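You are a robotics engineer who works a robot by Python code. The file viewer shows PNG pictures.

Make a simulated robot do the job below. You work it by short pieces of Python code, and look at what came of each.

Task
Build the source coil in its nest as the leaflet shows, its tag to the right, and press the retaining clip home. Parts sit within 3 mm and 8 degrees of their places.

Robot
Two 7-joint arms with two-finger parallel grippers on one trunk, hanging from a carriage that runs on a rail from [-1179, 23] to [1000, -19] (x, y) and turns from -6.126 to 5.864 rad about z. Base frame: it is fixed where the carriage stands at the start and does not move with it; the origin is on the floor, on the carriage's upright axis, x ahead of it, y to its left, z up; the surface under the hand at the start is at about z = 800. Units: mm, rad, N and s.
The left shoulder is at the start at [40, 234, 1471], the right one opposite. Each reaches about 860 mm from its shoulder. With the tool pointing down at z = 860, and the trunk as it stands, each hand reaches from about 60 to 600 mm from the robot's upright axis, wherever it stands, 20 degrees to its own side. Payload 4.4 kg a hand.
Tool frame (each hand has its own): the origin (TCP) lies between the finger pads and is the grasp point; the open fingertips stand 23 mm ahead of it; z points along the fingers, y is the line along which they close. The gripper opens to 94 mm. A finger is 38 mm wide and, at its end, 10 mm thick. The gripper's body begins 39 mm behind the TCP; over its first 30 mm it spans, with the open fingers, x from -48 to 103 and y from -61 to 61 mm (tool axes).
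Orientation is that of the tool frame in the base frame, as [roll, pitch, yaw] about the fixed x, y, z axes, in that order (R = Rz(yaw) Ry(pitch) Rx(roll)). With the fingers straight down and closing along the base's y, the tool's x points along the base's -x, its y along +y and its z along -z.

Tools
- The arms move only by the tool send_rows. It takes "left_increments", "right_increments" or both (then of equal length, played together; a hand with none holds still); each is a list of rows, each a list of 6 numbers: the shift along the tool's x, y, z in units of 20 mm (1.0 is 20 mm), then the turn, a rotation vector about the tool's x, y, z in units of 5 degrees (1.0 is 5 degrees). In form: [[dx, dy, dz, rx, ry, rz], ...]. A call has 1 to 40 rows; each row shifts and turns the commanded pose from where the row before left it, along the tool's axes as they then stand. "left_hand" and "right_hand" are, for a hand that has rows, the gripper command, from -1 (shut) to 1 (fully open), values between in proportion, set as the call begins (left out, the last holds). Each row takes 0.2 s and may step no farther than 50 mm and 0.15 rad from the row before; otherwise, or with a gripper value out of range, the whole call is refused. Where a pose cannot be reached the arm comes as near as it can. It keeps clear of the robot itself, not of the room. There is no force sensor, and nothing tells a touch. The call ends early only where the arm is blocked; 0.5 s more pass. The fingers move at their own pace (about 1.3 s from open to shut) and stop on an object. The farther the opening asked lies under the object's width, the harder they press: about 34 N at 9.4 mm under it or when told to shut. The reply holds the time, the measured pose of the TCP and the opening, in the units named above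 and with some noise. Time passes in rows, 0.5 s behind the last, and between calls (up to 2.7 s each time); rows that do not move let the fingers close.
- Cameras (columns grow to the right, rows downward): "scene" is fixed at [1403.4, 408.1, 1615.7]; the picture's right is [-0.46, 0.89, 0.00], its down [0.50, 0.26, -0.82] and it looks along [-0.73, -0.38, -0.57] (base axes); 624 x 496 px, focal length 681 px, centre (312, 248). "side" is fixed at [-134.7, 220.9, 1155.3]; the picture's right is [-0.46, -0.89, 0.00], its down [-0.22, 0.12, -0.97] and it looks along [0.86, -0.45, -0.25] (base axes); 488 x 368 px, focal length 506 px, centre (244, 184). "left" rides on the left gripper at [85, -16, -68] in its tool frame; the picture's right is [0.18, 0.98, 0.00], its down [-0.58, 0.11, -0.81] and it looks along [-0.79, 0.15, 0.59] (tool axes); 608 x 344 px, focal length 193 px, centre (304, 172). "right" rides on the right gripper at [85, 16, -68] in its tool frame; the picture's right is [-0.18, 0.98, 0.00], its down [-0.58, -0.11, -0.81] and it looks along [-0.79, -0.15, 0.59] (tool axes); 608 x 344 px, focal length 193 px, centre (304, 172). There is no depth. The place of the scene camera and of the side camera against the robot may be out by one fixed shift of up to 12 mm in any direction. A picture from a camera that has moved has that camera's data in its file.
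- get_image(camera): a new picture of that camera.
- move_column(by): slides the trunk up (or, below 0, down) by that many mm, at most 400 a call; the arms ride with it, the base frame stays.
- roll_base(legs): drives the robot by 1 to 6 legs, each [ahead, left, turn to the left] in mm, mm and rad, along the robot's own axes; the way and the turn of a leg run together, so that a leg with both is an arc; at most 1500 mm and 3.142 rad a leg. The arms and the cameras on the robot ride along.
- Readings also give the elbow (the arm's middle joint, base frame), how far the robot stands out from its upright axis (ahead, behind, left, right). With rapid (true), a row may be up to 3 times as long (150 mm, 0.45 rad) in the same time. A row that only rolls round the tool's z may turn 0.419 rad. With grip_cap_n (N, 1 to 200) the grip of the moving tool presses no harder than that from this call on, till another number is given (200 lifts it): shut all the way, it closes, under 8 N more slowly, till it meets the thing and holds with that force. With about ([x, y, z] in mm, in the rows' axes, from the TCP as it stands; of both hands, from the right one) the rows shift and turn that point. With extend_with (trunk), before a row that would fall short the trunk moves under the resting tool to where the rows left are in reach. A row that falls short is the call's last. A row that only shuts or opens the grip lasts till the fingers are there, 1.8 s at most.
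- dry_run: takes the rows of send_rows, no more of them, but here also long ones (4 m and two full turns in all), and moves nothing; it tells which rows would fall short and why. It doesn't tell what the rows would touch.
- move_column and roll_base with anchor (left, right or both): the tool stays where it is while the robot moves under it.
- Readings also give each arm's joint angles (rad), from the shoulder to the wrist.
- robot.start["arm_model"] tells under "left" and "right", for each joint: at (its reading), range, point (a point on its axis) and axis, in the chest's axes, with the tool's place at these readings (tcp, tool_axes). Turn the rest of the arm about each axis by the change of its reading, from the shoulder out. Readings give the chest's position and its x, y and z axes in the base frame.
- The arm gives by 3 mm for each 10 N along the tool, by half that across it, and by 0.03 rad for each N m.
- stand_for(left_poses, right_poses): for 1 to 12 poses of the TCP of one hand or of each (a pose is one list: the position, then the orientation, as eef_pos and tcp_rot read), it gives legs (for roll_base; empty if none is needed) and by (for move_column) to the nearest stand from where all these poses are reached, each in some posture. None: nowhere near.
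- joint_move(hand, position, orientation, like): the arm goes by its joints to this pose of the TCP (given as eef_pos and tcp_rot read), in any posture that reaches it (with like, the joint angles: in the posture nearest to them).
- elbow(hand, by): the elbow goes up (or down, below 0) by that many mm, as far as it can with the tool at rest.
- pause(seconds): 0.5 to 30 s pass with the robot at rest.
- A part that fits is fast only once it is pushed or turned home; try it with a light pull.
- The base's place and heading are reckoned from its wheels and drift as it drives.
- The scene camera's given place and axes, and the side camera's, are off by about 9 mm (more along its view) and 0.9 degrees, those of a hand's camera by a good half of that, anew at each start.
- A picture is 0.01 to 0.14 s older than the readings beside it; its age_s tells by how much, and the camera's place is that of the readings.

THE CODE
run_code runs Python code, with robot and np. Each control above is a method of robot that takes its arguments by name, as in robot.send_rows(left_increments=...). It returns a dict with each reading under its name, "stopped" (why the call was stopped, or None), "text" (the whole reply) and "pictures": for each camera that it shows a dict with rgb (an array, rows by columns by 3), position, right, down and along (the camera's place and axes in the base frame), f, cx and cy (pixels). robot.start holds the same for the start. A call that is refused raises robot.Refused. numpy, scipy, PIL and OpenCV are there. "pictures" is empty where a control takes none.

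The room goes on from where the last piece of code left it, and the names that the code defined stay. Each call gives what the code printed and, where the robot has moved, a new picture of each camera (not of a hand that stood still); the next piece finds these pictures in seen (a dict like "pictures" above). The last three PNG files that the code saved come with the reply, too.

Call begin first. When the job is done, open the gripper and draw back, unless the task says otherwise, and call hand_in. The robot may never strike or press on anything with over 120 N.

Request:
begin()

```text
The code runs in /workdir/runs/start0.
time: 0.0
left_eef_pos: [439.1, 91.9, 1065.2]
left_tcp_rot: [3.141, 0.001, 3.141]
left_grip_width: 93.9
left_joint angles: [0.255, 0.014, -0.424, 1.785, 0.129, -2.009, 0.464]
left_elbow: [163.5, 227.2, 1115.9]
right_eef_pos: [502.2, -359.6, 1129.9]
right_tcp_rot: [3.14, 0.0, -3.141]
right_grip_width: 94.2
right_joint angles: [0.407, 0.492, -0.152, 1.695, 0.571, -2.007, 0.211]
right_elbow: [198.8, -405.7, 1179.3]
trunk travel left (down, up): [-608.0, 162.0]
robot x, y, heading: [2.0, 3.0, -0.001]
stands out: [551.0, 94.0, 300.0, 480.0]
chest position: [1.2, 1.2, 1471.9]
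chest axes: [[1.0, 0.0, 0.0], [0.0, 1.0, 0.0], [0.0, 0.0, 1.0]]
at 0 s; pictures: scene, right, left, side
```

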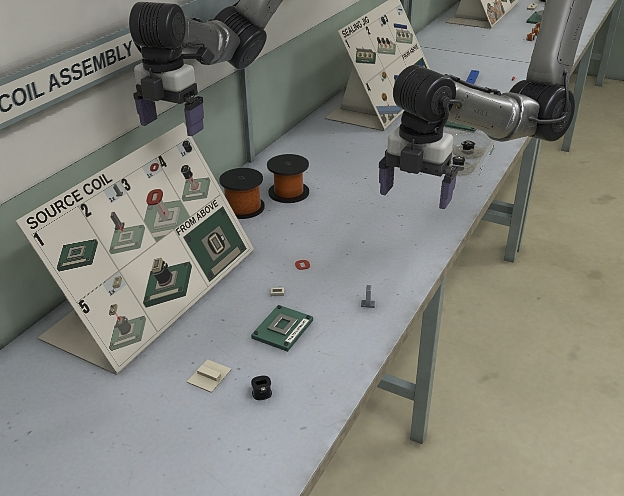

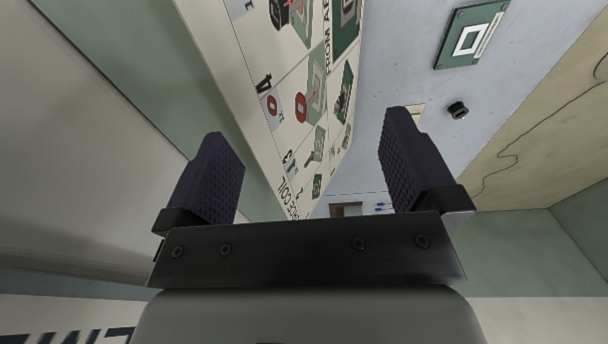

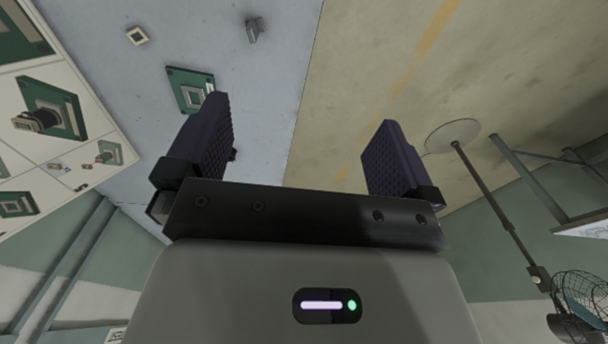

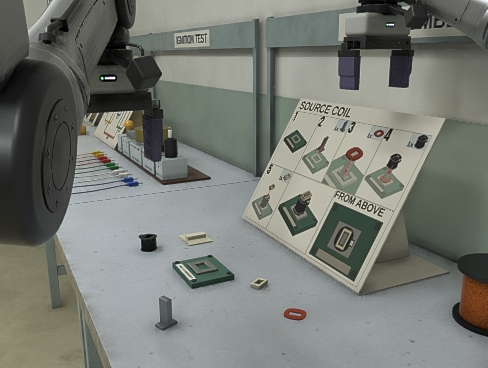

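```python
from PIL import Image
import cv2, json
print(robot.start.keys())
for k,v in robot.start.items():
    if k not in('pictures',): print(k, v)
P=robot.start['pictures']
for k,v in P.items():
    print(k,{a:b for a,b in v.items() if a!='rgb'})
def crop(p,box,s,name):
    im=Image.fromarray(np.asarray(p['rgb']).astype(np.uint8)).crop(box)
    im=im.resize((int(im.width*s),int(im.height*s)),Image.LANCZOS); im.save(name)
crop(P['scene'],(0,110,270,390),4,'a.png')
crop(P['side'],(230,90,460,300),5,'b.png')
crop(P['scene'],(170,240,400,420),5,'c.png')
```

```text
dict_keys(['stopped', 'text', 'time', 'left_eef_pos', 'left_tcp_rot', 'left_grip_width', 'left_joint angles', 'left_elbow', 'right_eef_pos', 'right_tcp_rot', 'right_grip_width', 'right_joint angles', 'right_elbow', 'trunk travel left (down, up)', 'robot x, y, heading', 'stands out', 'chest position', 'chest axes', 'pictures', 'arm_model'])
stopped None
text time: 0.0
left_eef_pos: [439.1, 91.9, 1065.2]
left_tcp_rot: [3.141, 0.001, 3.141]
left_grip_width: 93.9
left_joint angles: [0.255, 0.014, -0.424, 1.785, 0.129, -2.009, 0.464]
left_elbow: [163.5, 227.2, 1115.9]
right_eef_pos: [502.2, -359.6, 1129.9]
right_tcp_rot: [3.14, 0.0, -3.141]
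right_grip_width: 94.2
right_joint angles: [0.407, 0.492, -0.152, 1.695, 0.571, -2.007, 0.211]
right_elbow: [198.8, -405.7, 1179.3]
trunk travel left (down, up): [-608.0, 162.0]
robot x, y, heading: [2.0, 3.0, -0.001]
stands out: [551.0, 94.0, 300.0, 480.0]
chest position: [1.2, 1.2, 1471.9]
chest axes: [[1.0, 0.0, 0.0], [0.0, 1.0, 0.0], [0.0, 0.0, 1.0]]
time 0.0
left_eef_pos [439.1, 91.9, 1065.2]
left_tcp_rot [3.141, 0.001, 3.141]
left_grip_width 93.9
left_joint angles [0.255, 0.014, -0.424, 1.785, 0.129, -2.009, 0.464]
left_elbow [163.5, 227.2, 1115.9]
right_eef_pos [502.2, -359.6, 1129.9]
right_tcp_rot [3.14, 0.0, -3.141]
right_grip_width 94.2
right_joint angles [0.407, 0.492, -0.152, 1.695, 0.571, -2.007, 0.211]
right_elbow [198.8, -405.7, 1179.3]
trunk travel left (down, up) [-608.0, 162.0]
robot x, y, heading [2.0, 3.0, -0.001]
stands out [551.0, 94.0, 300.0, 480.0]
chest position [1.2, 1.2, 1471.9]
chest axes [[1.0, 0.0, 0.0], [0.0, 1.0, 0.0], [0.0, 0.0, 1.0]]
arm_model {'left': {'at': [0.25499, 0.01414, -0.42481, 1.7846, 0.12881, -2.00922, 0.46461], 'range': [[-1.15192, 2.96706], [-0.40143, 2.56563], [-2.56563, 2.56563], [0.03491, 2.51327], [-2.86234, 2.86234], [-2.00713, 2.00713], [-3.00197, 3.00197]], 'point': [[40.0, 161.4, 0.0], [40.0, 234.3, 0.0], [68.3, 235.9, -108.7], [162.1, 226.7, -355.3], [260.0, 182.2, -339.2], [439.1, 92.4, -245.2], [439.1, 92.4, -300.2]], 'axis': [[0.0, -1.0, 0.0], [0.9677, 0.0, 0.2523], [-0.2523, -0.0141, 0.9676], [-0.3956, -0.911, -0.1164], [-0.8094, 0.4057, -0.4245], [-0.4481, -0.894, -0.0001], [0.0, 0.0, 1.0]], 'slides': [False, False, False, False, False, False, False], 'tcp': [439.1, 92.4, -407.2], 'tool_axes': [[-1.0, 0.0001, 0.0], [0.0001, 1.0, 0.0], [0.0, 0.0, -1.0]]}, 'right': {'at': [0.40614, 0.49288, -0.15097, 1.69402, 0.57002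, -2.00661, 0.21084], 'range': [[-1.15192, 2.96706], [-0.40143, 2.56563], [-2.56563, 2.56563], [0.03491, 2.51327], [-2.86234, 2.86234], [-2.00713, 2.00713], [-3.00197, 3.00197]], 'point': [[40.0, -161.4, 0.0], [40.0, -234.4, 0.0], [79.1, -287.5, -90.9], [199.6, -407.4, -292.9], [306.3, -401.8, -272.8], [502.5, -359.8, -179.3], [502.5, -359.8, -234.3]], 'axis': [[0.0, -1.0, 0.0], [-0.9187, 0.0, -0.395], [0.348, -0.4732, -0.8093], [-0.0466, -0.8709, 0.4892], [0.8864, 0.1897, 0.4222], [0.2093, -0.9778, 0.0], [0.0, 0.0, -1.0]], 'slides': [False, False, False, False, False, False, False], 'tcp': [502.5, -359.8, -341.3], 'tool_axes': [[-1.0, -0.0001, 0.0], [-0.0001, 1.0, 0.0], [0.0, 0.0, -1.0]]}}
scene {'position': array([1403.4,  408.1, 1615.7]), 'right': array([-0.4596,  0.8881,  0.    ]), 'down': array([ 0.5045,  0.2611, -0.823 ]), 'along': array([-0.7309, -0.3782, -0.5681]), 'f': 681.4, 'cx': 312.0, 'cy': 248.0, 'age_s': 0.102}
right {'position': array([ 417.2, -343.6, 1198.2]), 'right': array([ 1.855e-01,  9.826e-01, -5.000e-04]), 'down': array([ 0.5799, -0.1091,  0.8073]), 'along': array([ 0.7932, -0.1501, -0.5901]), 'f': 192.9, 'cx': 304.0, 'cy': 172.0, 'age_s': 0.045}
left {'position': array([ 352.2,   76.6, 1131.9]), 'right': array([-1.849e-01,  9.827e-01, -1.000e-04]), 'down': array([0.5812, 0.1094, 0.8064]), 'along': array([ 0.7924,  0.1491, -0.5914]), 'f': 192.9, 'cx': 304.0, 'cy': 172.0, 'age_s': 0.03}
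side {'position': array([-134.7,  220.9, 1155.3]), 'right': array([-0.4645, -0.8856,  0.    ]), 'down': array([-0.2208,  0.1158, -0.9684]), 'along': array([ 0.8576, -0.4499, -0.2493]), 'f': 505.5, 'cx': 244.0, 'cy': 184.0, 'age_s': 0.09}
at 0 s; pictures: a.png, b.png, c.png
```

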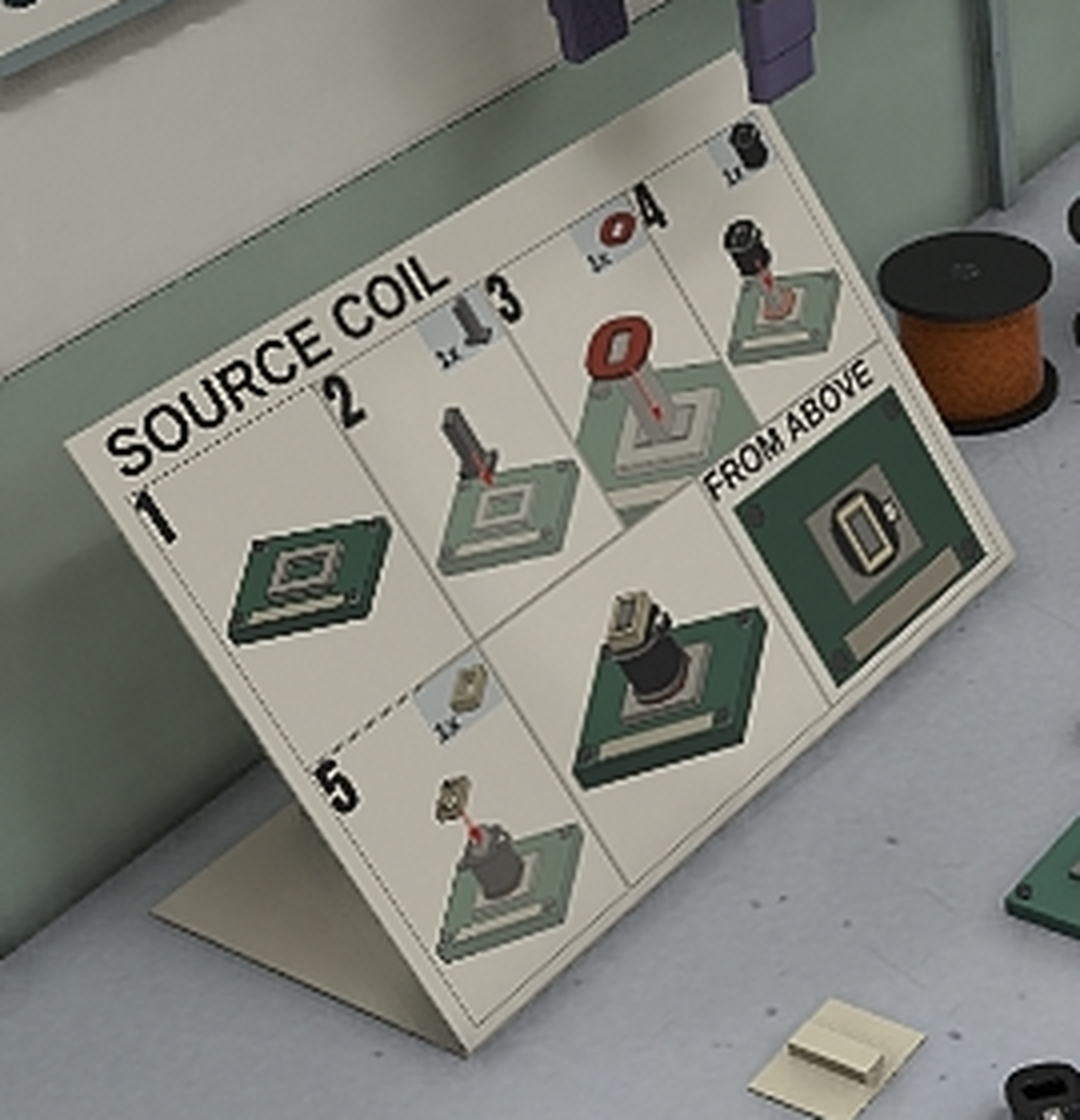

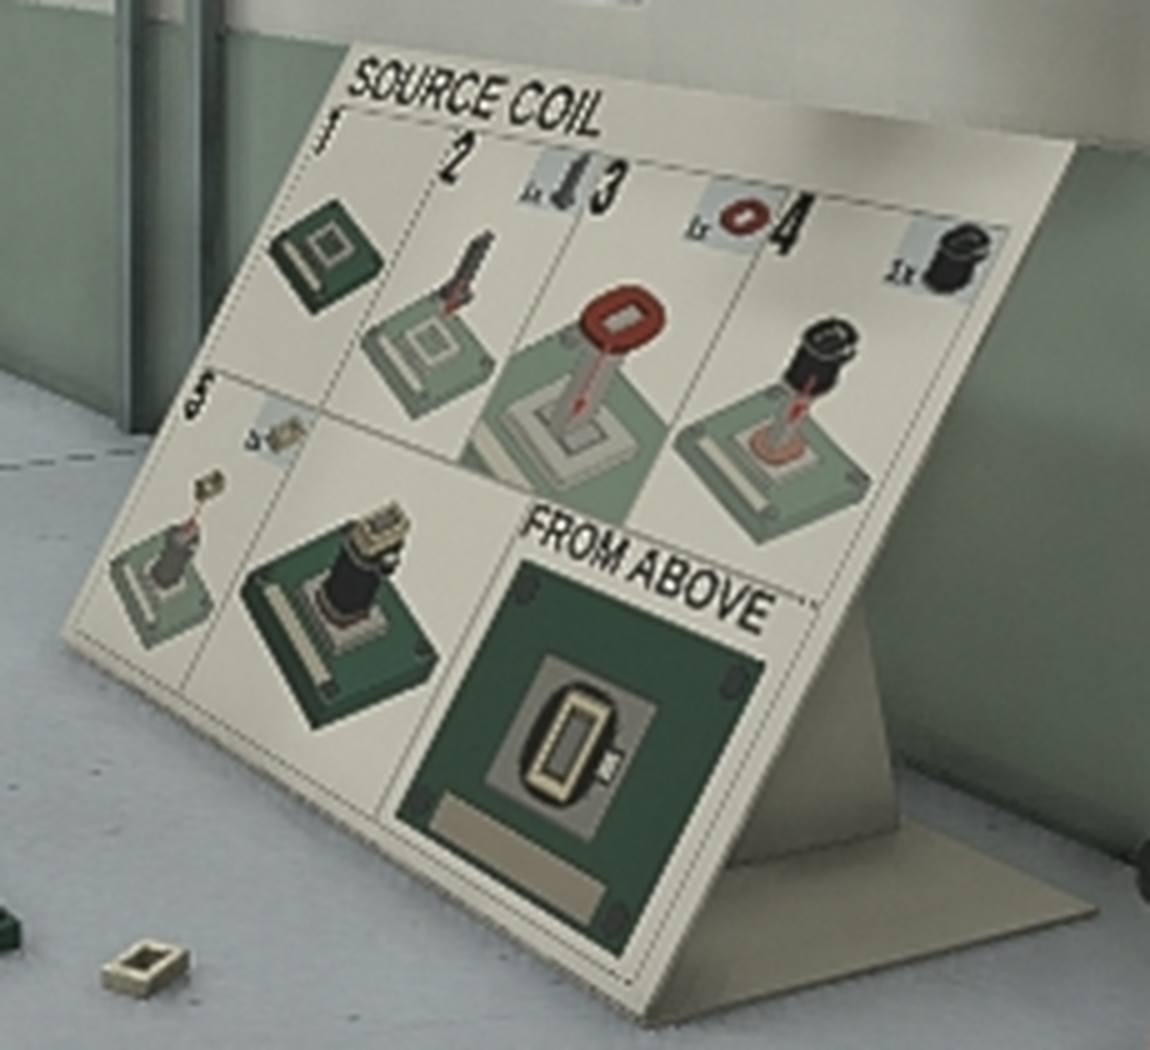

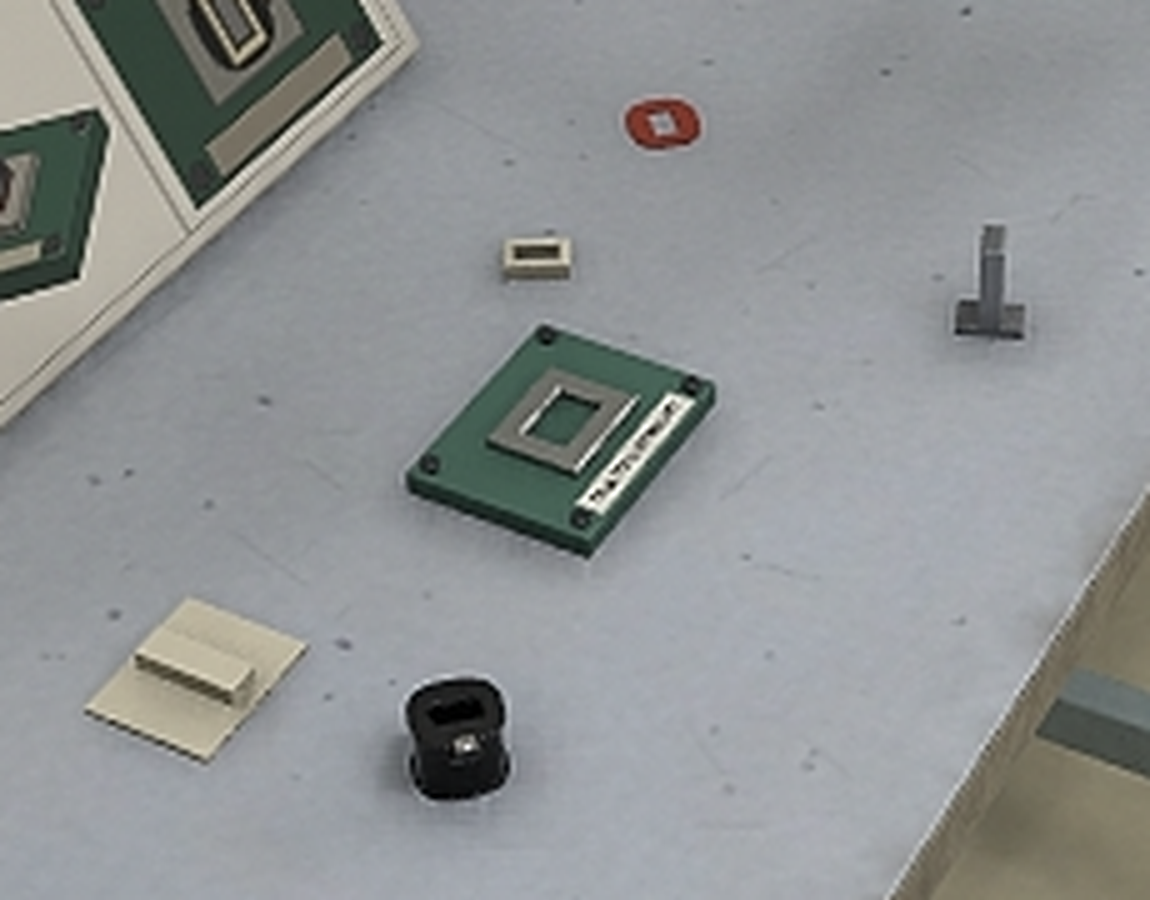

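```python
from scipy.spatial.transform import Rotation as Rot
def ray(p,u,v):
    d=np.array(p['along'])+np.array(p['right'])*(u-p['cx'])/p['f']+np.array(p['down'])*(v-p['cy'])/p['f']
    return np.array(p['position'],float), d/np.linalg.norm(d)
def onz(p,u,v,z=800):
    o,d=ray(p,u,v); return o+d*(z-o[2])/d[2]
def proj(p,X):
    X=np.asarray(X,float)-p['position']; z=X@p['along']
    return np.stack([p['cx']+p['f']*(X@p['right'])/z,p['cy']+p['f']*(X@p['down'])/z],-1)
def tri(obs):
    A=np.zeros((3,3));b=np.zeros(3);rs=[]
    for p,u,v in obs:
        o,d=ray(p,u,v);M=np.eye(3)-np.outer(d,d);A+=M;b+=M@o;rs.append((o,d))
    X=np.linalg.solve(A,b)
    return X,[float(np.linalg.norm(np.cross(X-o,d))) for o,d in rs]
np.set_printoptions(precision=2,suppress=True,linewidth=150)
S,D=P['scene'],P['side']
for n,a,b in [('washer',(302.6,264.6),(294.5,314)),('clip',(277.4,291),(259,284)),('core',(368,304),(166,324)),('coretop',(368.6,286),(164,297)),('nest',(282.6,323.5),(203,266)),('coil',(261,382),(148,237)),('beige',(209,374),(196,237))]:
    print(n,onz(S,*a),onz(D,*b),tri([(S,*a),(D,*b)]))
for a in [(116,373),(253,248),(16,220),(184,123)]: print(onz(S,*a))
print(tri([(S,116,373),(D,243,217)]),tri([(S,253,248),(D,360,295)]),tri([(S,16,220),(D,300,98)]),tri([(S,184,123),(D,445,118)]))
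crop(P['side'],(120,215,330,345),5,'a.png')
crop(P['left'],(100,0,300,180),5,'b.png')
crop(P['right'],(380,0,540,140),6,'c.png')
```

```text
washer [ 415.56 -124.59  800.  ] [ 403.17 -141.71  800.  ] (array([ 403.84, -136.08,  795.5 ]), [7.2365139680409865, 7.236513968040896])
clip [ 514.44 -127.1   800.  ] [ 510.13 -144.39  800.  ] (array([ 506.79, -136.7 ,  797.92]), [6.9469131108689774, 6.94691311086894])
core [470.33  44.02 800.  ] [461.32  27.85 800.  ] (array([462.24,  34.29, 796.36]), [7.408001146193343, 7.408001146193313])
coretop [419.05  23.01 800.  ] [537.91   4.37 800.  ] (array([461.22,  34.36, 837.88]), [5.9134650099733665, 5.913465009973264])
nest [592.8  -71.44 800.  ] [616.71 -93.22 800.  ] (array([594.11, -76.9 , 806.47]), [8.027931054262044, 8.027931054262002])
coil [735.94 -31.43 800.  ] [799.71 -52.11 800.  ] (array([746.38, -30.35, 816.84]), [7.052960418187424, 7.052960418187219])
beige [ 760.   -117.55  800.  ] [ 755.04 -137.27  800.  ] (array([ 752.69, -129.48,  796.44]), [8.145491500479649, 8.145491500479734])
[ 829.24 -256.37  800.  ]
[ 411.08 -245.35  800.  ]
[ 560.68 -774.68  800.  ]
[ -38.05 -751.39  800.  ]
(array([ 821.01, -270.98,  795.89]), [8.821526582375395, 8.821526582375519]) (array([ 402.73, -254.42,  798.14]), [6.029410435372168, 6.0294104353720135]) (array([ 817.  , -415.84, 1054.72]), [6.153367224020704, 6.1533672240208945]) (array([ 401.25, -399.03, 1055.63]), [6.734600731271089, 6.734600731270829])
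at 0 s; pictures: a.png, b.png, c.png
```

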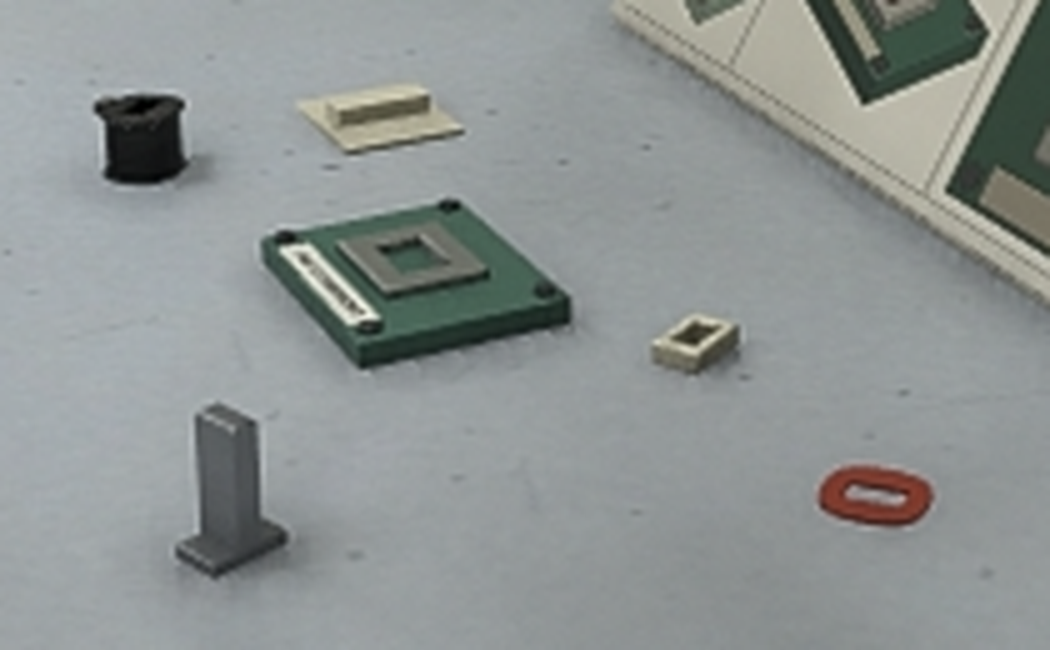

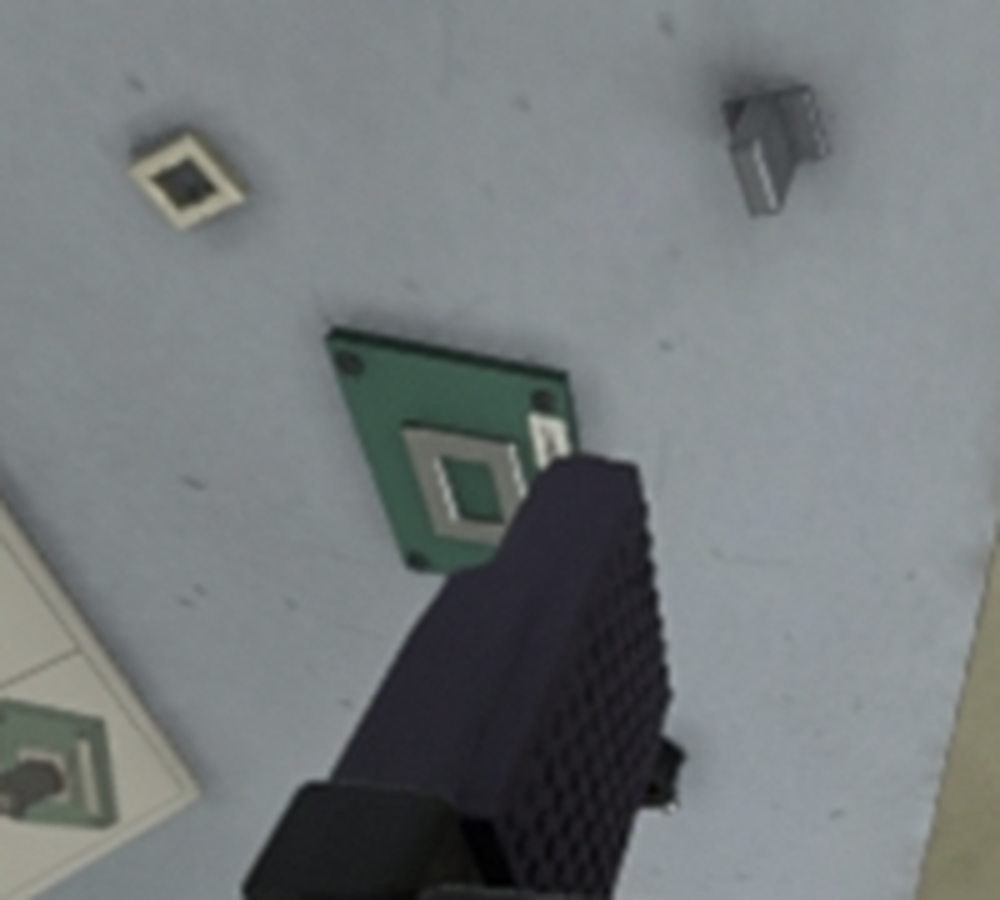

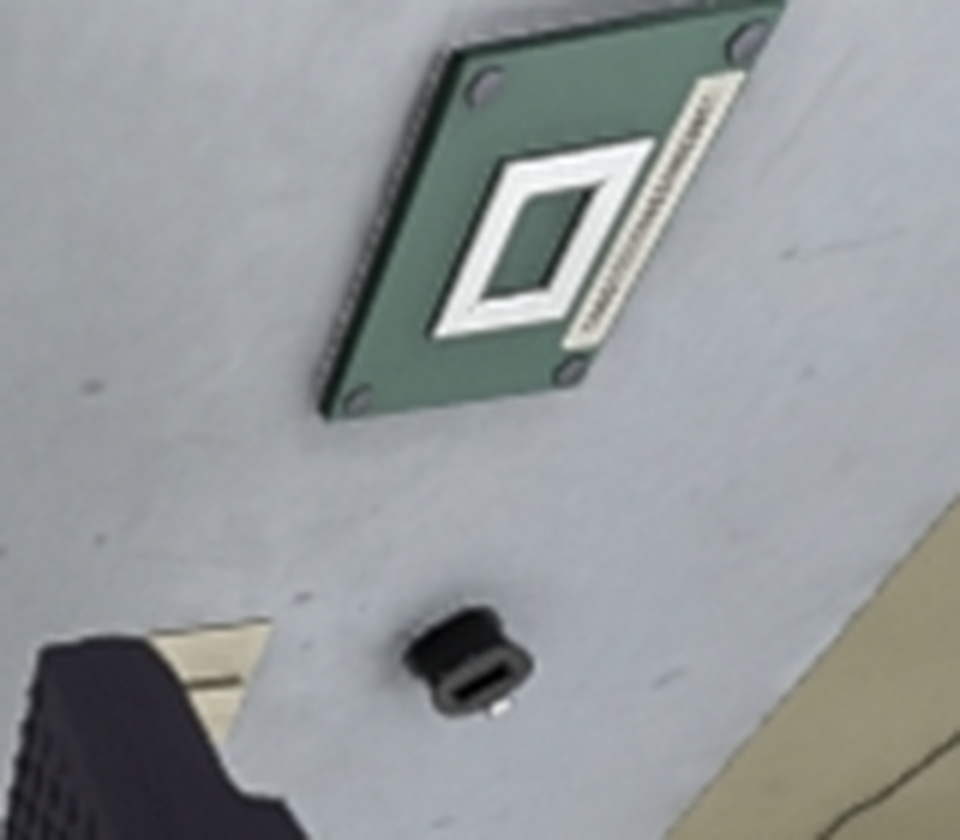

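```python
last=dict(robot.start)
def upd(r):
    global last
    for k,v in r.items():
        if k!='pictures': last[k]=v
    if r.get('stopped'): print('STOPPED',r['stopped'])
    return r
def pose(h,r=None):
    r=r or last
    return np.array(r[h+'_eef_pos'],float),Rot.from_euler('xyz',r[h+'_tcp_rot']).as_matrix()
def Rdown(yaw_deg=0,tilt=0):
    # yaw 0: camera on -x side looking +x ; tilt>0: camera looks more steeply down
    return Rot.from_euler('z',yaw_deg,degrees=True).as_matrix()@Rot.from_euler('y',tilt,degrees=True).as_matrix()@np.diag([-1.,1,-1])
def mkrows(p0,R0,p1,R1,step=30,astep=6,n=None):
    rv=Rot.from_matrix(R0.T@R1).as_rotvec()
    if n is None: n=int(max(1,np.ceil(np.linalg.norm(p1-p0)/step),np.ceil(np.degrees(np.linalg.norm(rv))/astep)))
    rows=[]
    for i in range(n):
        Ri=R0@Rot.from_rotvec(rv*i/n).as_matrix()
        rows.append(list(Ri.T@(p1-p0)/n/20)+list(np.degrees(rv)/n/5))
    return [[float(x) for x in r] for r in rows]
cmd={h:pose(h) for h in('left','right')}
def show(h):
    p,R=pose(h); e=np.degrees(Rot.from_matrix(R@cmd[h][1].T).as_rotvec())
    print(h,'pos',p,'err',p-cmd[h][0],'roterr',e,'grip',last[h+'_grip_width'],'elbow',last[h+'_elbow'],'q',last[h+'_joint angles'],'t',last['time'])
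def go(h,p=None,R=None,grip=None,step=30,astep=6,dry=False,quiet=False,extra=0,**kw):
    p0,R0=cmd[h]
    p=p0 if p is None else np.array(p,float); R=R0 if R is None else R
    rows=mkrows(p0,R0,p,R,step,astep)+[[0.]*6]*extra
    if dry:
        r=robot.dry_run(**{h+'_increments':rows}); print(r['text']); return r
    for i in range(0,len(rows),40):
        a={h+'_increments':rows[i:i+40]}
        if grip is not None: a[h+'_hand']=grip
        r=upd(robot.send_rows(**a,**kw))
        if r.get('stopped'):
            print(r['text']); cmd[h]=pose(h); show(h); return r
    cmd[h]=(p,R)
    if not quiet: show(h)
    return r
r=go('left',[350,260,1080],Rdown(0))
print(r['text'],r['pictures'].keys())
r=go('right',[430,-200,1110],Rdown(0))
r=upd(robot.roll_base(legs=[[220,0,0]])); print(r['text'])
```

```text
left pos [ 351.6  261.8 1078.1] err [ 1.6  1.8 -1.9] roterr [ 0.03 -0.17 -0.03] grip 93.9 elbow [105.9, 474.0, 1185.8] q [0.136, 0.728, -0.52, 2.157, 0.717, -1.806, 0.771] t 1.9
time: 1.9
left_eef_pos: [351.6, 261.8, 1078.1]
left_tcp_rot: [3.141, 0.003, 3.141]
left_grip_width: 93.9
left_joint angles: [0.136, 0.728, -0.52, 2.157, 0.717, -1.806, 0.771]
left_elbow: [105.9, 474.0, 1185.8]
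right_eef_pos: [502.0, -359.8, 1129.8]
right_tcp_rot: [3.14, 0.0, -3.141]
right_grip_width: 94.2
right_joint angles: [0.407, 0.494, -0.15, 1.695, 0.571, -2.009, 0.211]
right_elbow: [201.1, -409.7, 1179.9]
left joints allow a turn about the tool's z of: [4.189, -2.443]
trunk travel left (down, up): [-608.0, 162.0]
robot x, y, heading: [2.0, 3.0, -0.001]
stands out: [550.0, 94.0, 553.0, 481.0]
chest position: [-0.4, -0.3, 1470.5]
chest axes: [[1.0, 0.0, -0.0001], [0.0, 1.0, -0.0001], [0.0001, 0.0001, 1.0]] dict_keys([])
right pos [ 434.2 -200.7 1109.9] err [ 4.2 -0.7 -0.1] roterr [-0.03 -0.11  0.03] grip 94.2 elbow [185.9, -377.5, 1156.3] q [0.353, 0.438, -0.51, 1.965, 0.604, -2.009, 0.682] t 3.6
time: 5.6
left_eef_pos: [579.4, 257.3, 1079.1]
left_tcp_rot: [3.141, 0.001, 3.14]
left_grip_width: 93.9
left_joint angles: [0.134, 0.724, -0.52, 2.154, 0.714, -1.805, 0.768]
left_elbow: [333.4, 464.6, 1189.4]
right_eef_pos: [659.8, -206.4, 1109.8]
right_tcp_rot: [3.14, 0.0, 3.141]
right_grip_width: 94.2
right_joint angles: [0.353, 0.438, -0.508, 1.963, 0.606, -2.009, 0.681]
right_elbow: [411.3, -385.3, 1155.6]
trunk travel left (down, up): [-609.0, 161.0]
robot x, y, heading: [225.2, -2.8, -0.004]
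stands out: [489.0, 94.0, 553.0, 457.0]
chest position: [226.4, -4.2, 1472.6]
chest axes: [[1.0, -0.0014, 0.0002], [0.0014, 1.0, 0.0], [-0.0002, 0.0, 1.0]]
at 6 s; pictures: scene, right, left, side
```

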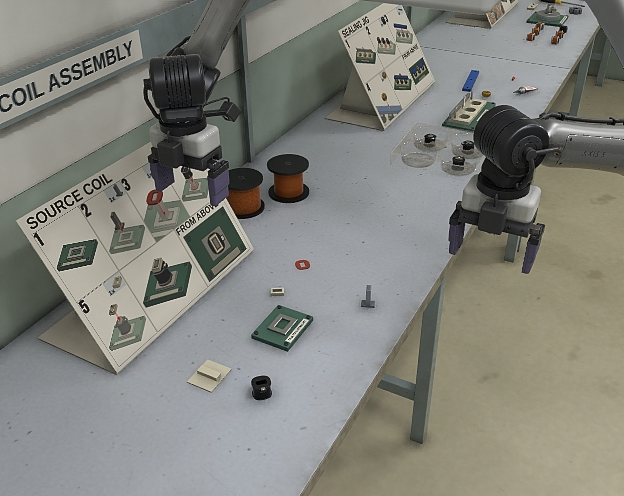

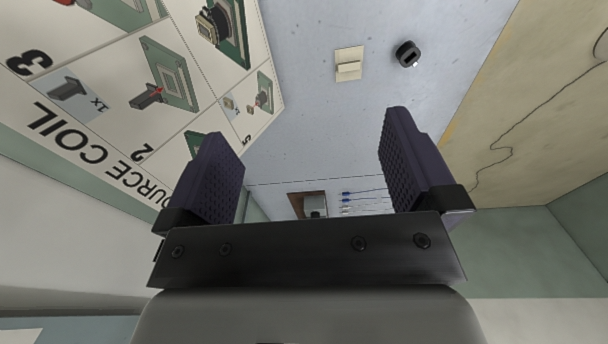

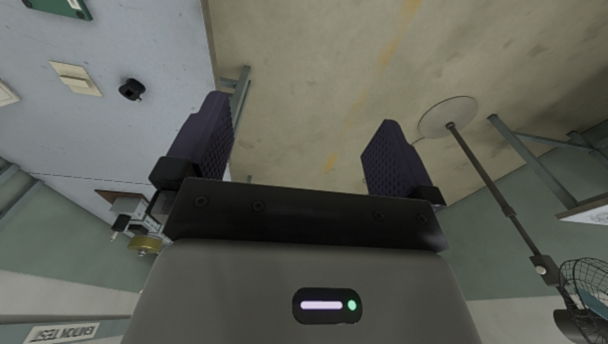

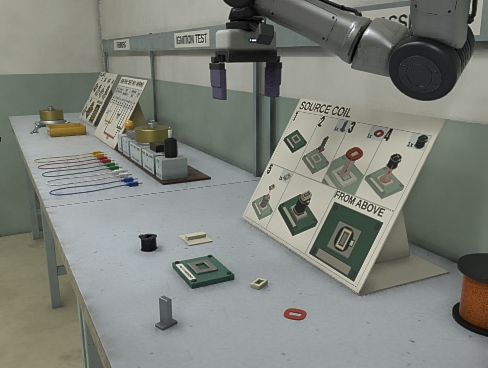

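```python
L=[]
for i in range(8):
    r=upd(robot.pause(seconds=0.5)); L.append(r['right_eef_pos']+r['right_tcp_rot']+r['left_eef_pos']+r['chest position']+r['right_elbow'])
print(np.array(L))
r=robot.get_image(camera='right'); print(r.keys()); print(r['text']); print({a:b for a,b in r['pictures']['right'].items() if a!='rgb'})
for i in range(4):
    r=robot.get_image(camera='right'); print(r['pictures']['right']['position'],r['pictures']['right']['along']*1000)
for h in('left','right'): cmd[h]=pose(h)
AM=robot.start['arm_model']
def fk(h,q):
    m=AM[h];T=np.eye(4);pts=[]
    for i in range(7):
        a=np.array(m['axis'][i]);p=np.array(m['point'][i]);pts.append(T[:3,:3]@p+T[:3,3])
        R=Rot.from_rotvec(a/np.linalg.norm(a)*(q[i]-m['at'][i])).as_matrix()
        A=np.eye(4);A[:3,:3]=R;A[:3,3]=p-R@p;T=T@A
    return T[:3,:3]@np.array(m['tcp'])+T[:3,3],T[:3,:3]@np.array(m['tool_axes']).T,pts
p,R,pts=fk('right',last['right_joint angles']);print(p+last['chest position'],np.array(pts)+last['chest position'])
go('right',[600,-80,1050],Rdown(0),dry=True)
```

```text
[[ 660.2  -206.4  1109.7     3.14    0.      3.14  579.8   257.4  1079.    226.8    -4.2  1472.6   411.3  -385.3  1155.6 ]
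 [ 660.2  -206.4  1109.7     3.14    0.      3.14  579.8   257.4  1079.    226.9    -4.2  1472.6   411.3  -385.3  1155.6 ]
 [ 660.2  -206.4  1109.7     3.14    0.      3.14  579.8   257.4  1079.    226.8    -4.2  1472.6   411.3  -385.3  1155.6 ]
 [ 660.2  -206.4  1109.7     3.14    0.      3.14  579.8   257.4  1079.    226.9    -4.2  1472.6   411.3  -385.3  1155.6 ]
 [ 660.2  -206.4  1109.7     3.14    0.      3.14  579.8   257.4  1079.    226.9    -4.2  1472.6   411.3  -385.3  1155.6 ]
 [ 660.2  -206.4  1109.7     3.14    0.      3.14  579.8   257.4  1079.    226.9    -4.2  1472.6   411.3  -385.3  1155.6 ]
 [ 660.2  -206.4  1109.7     3.14    0.      3.14  579.8   257.4  1079.    226.9    -4.2  1472.6   411.3  -385.3  1155.6 ]
 [ 660.2  -206.4  1109.7     3.14    0.      3.14  579.8   257.4  1079.    226.9    -4.2  1472.6   411.3  -385.3  1155.6 ]]
dict_keys(['stopped', 'text', 'taken', 'pictures'])
taken
{'position': array([ 575.9, -191.1, 1178. ]), 'right': array([0.18, 0.98, 0.  ]), 'down': array([ 0.58, -0.11,  0.81]), 'along': array([ 0.79, -0.15, -0.59]), 'f': 192.9, 'cx': 304.0, 'cy': 172.0, 'age_s': 0.038}
[ 575.9 -191.1 1178. ] [ 792.4 -148.9 -591.5]
[ 575.9 -191.1 1178. ] [ 792.4 -148.9 -591.5]
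[ 575.9 -191.1 1178. ] [ 792.4 -148.9 -591.5]
[ 575.9 -191.1 1178. ] [ 792.4 -148.9 -591.5]
[ 660.87 -205.29 1110.9 ] [[ 266.9  -165.6  1472.6 ]
 [ 266.9  -238.6  1472.6 ]
 [ 302.07 -286.19 1377.16]
 [ 411.99 -383.61 1157.78]
 [ 504.96 -331.31 1178.78]
 [ 660.74 -205.31 1272.9 ]
 [ 660.78 -205.3  1217.9 ]]
every row is in reach
at 10 s; pictures: scene, side
```

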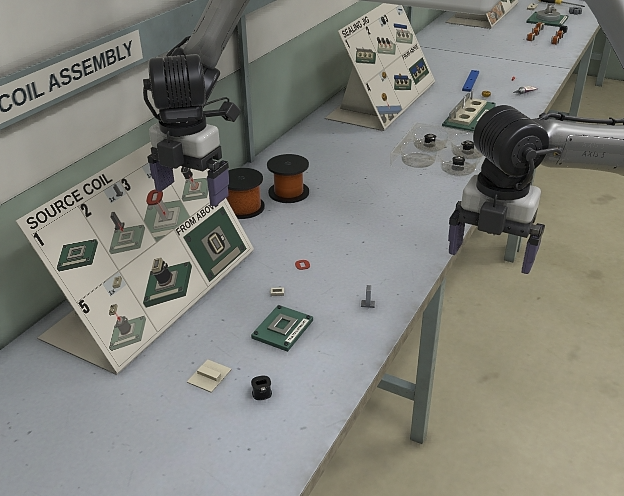

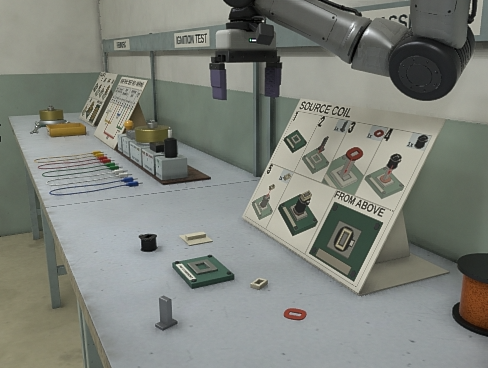

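```python
go('right',[660,-60,1110],Rdown(0))
go('right',[620,-60,1050],Rdown(0))
```

```text
right pos [ 659.2  -60.4 1109.2] err [-0.8 -0.4 -0.8] roterr [-0.26  0.   -0.03] grip 94.2 elbow [494.9, -329.8, 1187.6] q [0.63, 0.314, -0.976, 1.838, 0.724, -1.901, 1.093] t 11.1
right pos [ 618.2  -59.9 1051.5] err [-1.8  0.1  1.5] roterr [-0.03  0.06 -0.09] grip 94.2 elbow [467.1, -347.5, 1175.4] q [0.559, 0.37, -1.096, 1.854, 0.672, -1.765, 1.154] t 12.2
at 12 s; pictures: scene, right, side
```

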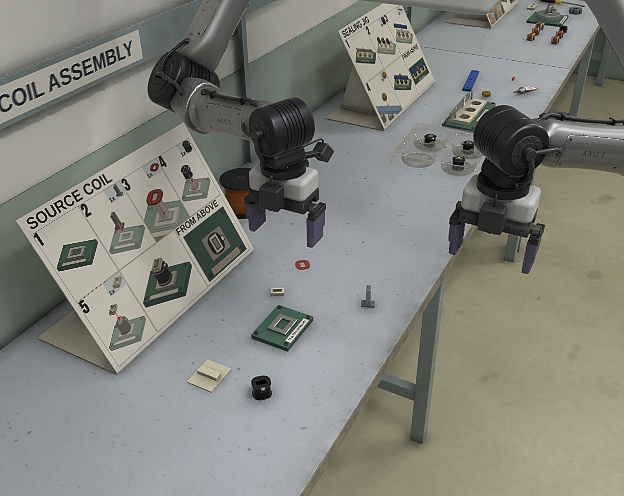

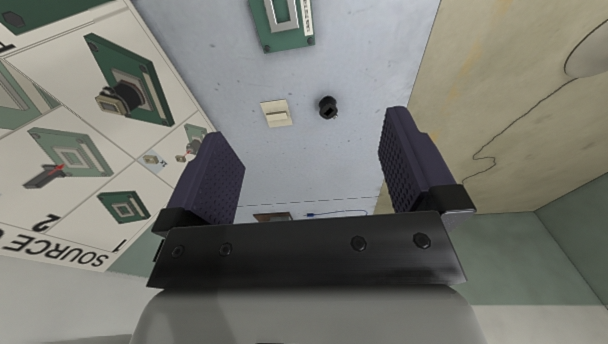

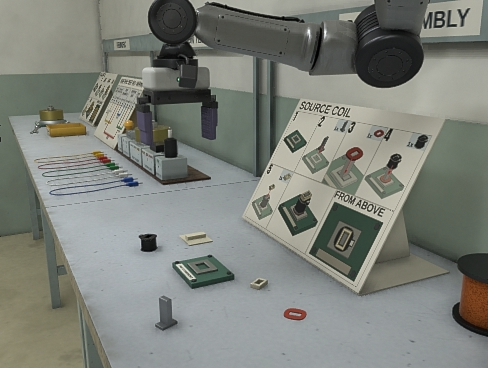

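```python
shots=[]
def snap(h='right',wait=True,name=None):
    if wait: upd(robot.pause(seconds=0.6))
    p=dict(robot.get_image(camera=h)['pictures'][h]); 
    if h in('left','right'):
        p['tcp'],p['R']=pose(h); p['grip']=last[h+'_grip_width']
    p['cam']=h; p['i']=len(shots); shots.append(p); print('shot',p['i'],h,p.get('tcp'))
    return p
def big(p,name,box=None,s=2.5):
    crop(p,box or (0,0,p['rgb'].shape[1],p['rgb'].shape[0]),s,name)
p=snap();show('right')
go('right',[600,-70,970],Rdown(0))
p=snap();show('right')
go('right',[590,-77,900],Rdown(0))
p=snap();show('right');big(p,'a.png')
```

```text
shot 0 right [ 618.1  -59.8 1051.6]
right pos [ 618.1  -59.8 1051.6] err [-1.9  0.2  1.6] roterr [-0.03  0.06 -0.09] grip 94.2 elbow [467.1, -347.5, 1175.4] q [0.559, 0.37, -1.094, 1.854, 0.674, -1.765, 1.154] t 12.8
right pos [601.7 -70.  968.4] err [ 1.7  0.  -1.6] roterr [-0.03  0.06 -0.09] grip 94.2 elbow [438.2, -352.6, 1159.3] q [0.471, 0.387, -1.164, 1.719, 0.583, -1.564, 1.112] t 13.8
shot 1 right [601.7 -70.2 968.8]
right pos [601.7 -70.2 968.8] err [ 1.7 -0.2 -1.2] roterr [-0.03  0.06 -0.09] grip 94.2 elbow [438.2, -352.6, 1159.3] q [0.471, 0.389, -1.162, 1.719, 0.583, -1.566, 1.112] t 14.4
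right pos [591.  -78.9 900.9] err [ 1.  -1.9  0.9] roterr [-0.03  0.06 -0.02] grip 94.2 elbow [421.4, -345.9, 1145.7] q [0.412, 0.365, -1.187, 1.543, 0.525, -1.395, 1.054] t 15.4
shot 2 right [591.2 -78.9 901.4]
right pos [591.2 -78.9 901.4] err [ 1.2 -1.9  1.4] roterr [-0.03  0.06 -0.09] grip 94.2 elbow [421.4, -345.9, 1145.7] q [0.412, 0.365, -1.187, 1.545, 0.527, -1.395, 1.054] t 16.0
at 16 s; pictures: scene, right, side, a.png
```

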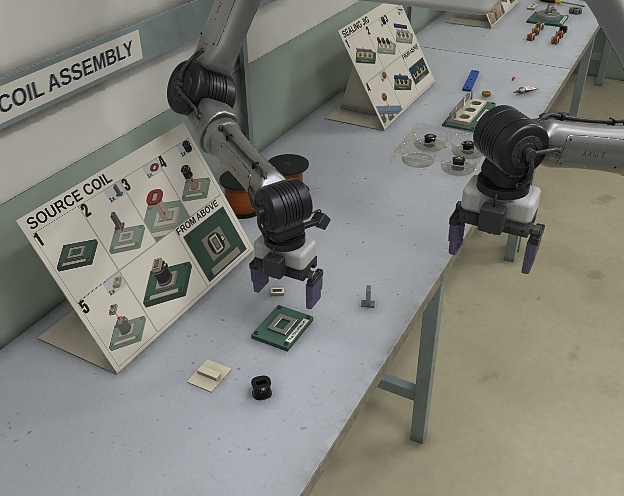

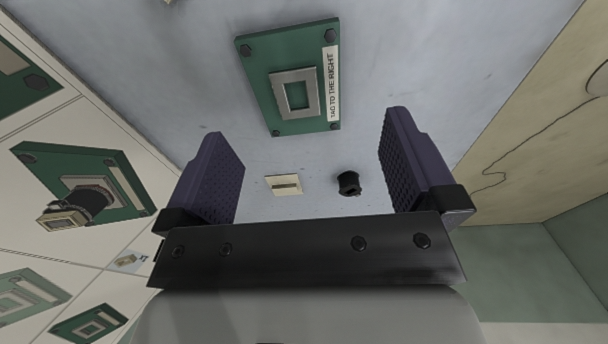

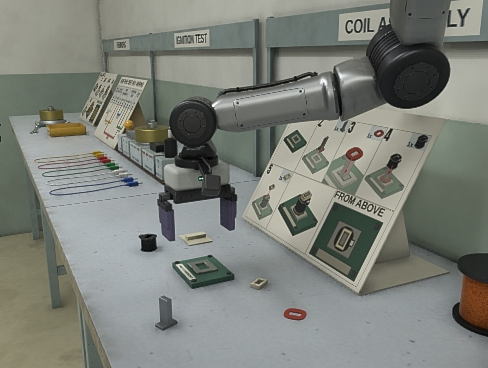

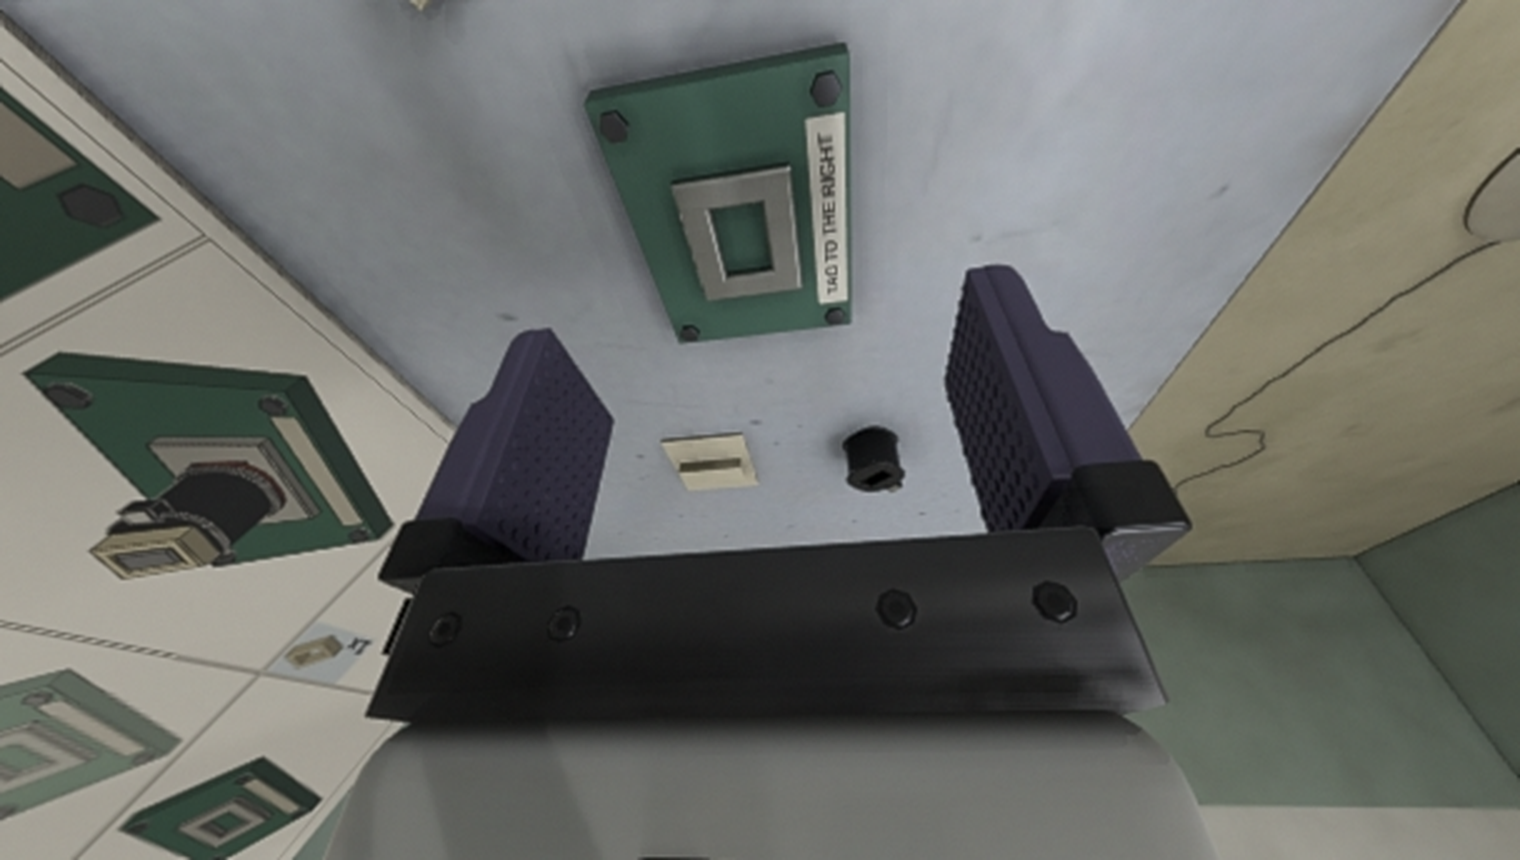

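```python
N0=np.array([594,-77,0.])
def around(c,yaw,z,back=0,tilt=0,h='right',**k):
    a=np.radians(yaw); return go(h,[c[0]-back*np.cos(a),c[1]-back*np.sin(a),z],Rdown(yaw,tilt),**k)
around(N0,0,865,0); snap()
around(N0,-45,875,0); snap()
around(N0,-90,875,0); p=snap(); big(p,'a.png')
around(N0,-90,930,-30); p=snap(); big(p,'b.png')
```

```text
right pos [594.9 -76.7 864.6] err [ 0.9  0.3 -0.4] roterr [-0.03  0.17 -0.09] grip 94.2 elbow [421.9, -329.0, 1140.8] q [0.401, 0.319, -1.192, 1.403, 0.51, -1.3, 1.014] t 16.7
shot 3 right [595.  -76.9 865. ]
right pos [594. -77. 875.] err [0. 0. 0.] roterr [-0.19 -0.06 -0.13] grip 94.2 elbow [385.5, -315.3, 1126.5] q [0.279, 0.269, -0.983, 1.443, 0.384, -1.395, 1.672] t 19.4
shot 4 right [594.1 -76.9 874.8]
right pos [595.2 -76.1 874.7] err [ 1.2  0.9 -0.3] roterr [-0.17  0.26 -0.05] grip 94.2 elbow [346.1, -277.9, 1109.3] q [0.157, 0.162, -0.749, 1.44, 0.227, -1.452, 2.278] t 21.9
shot 5 right [595.2 -75.9 874.7]
right pos [ 594.4 -107.1  931.7] err [ 0.4 -0.1  1.7] roterr [-0.17  0.15  0.07] grip 94.2 elbow [340.9, -313.0, 1110.7] q [0.14, 0.253, -0.71, 1.672, 0.283, -1.616, 2.281] t 23.5
shot 6 right [ 594.6 -106.9  931.6]
at 24 s; pictures: scene, right, side, a.png, b.png
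```

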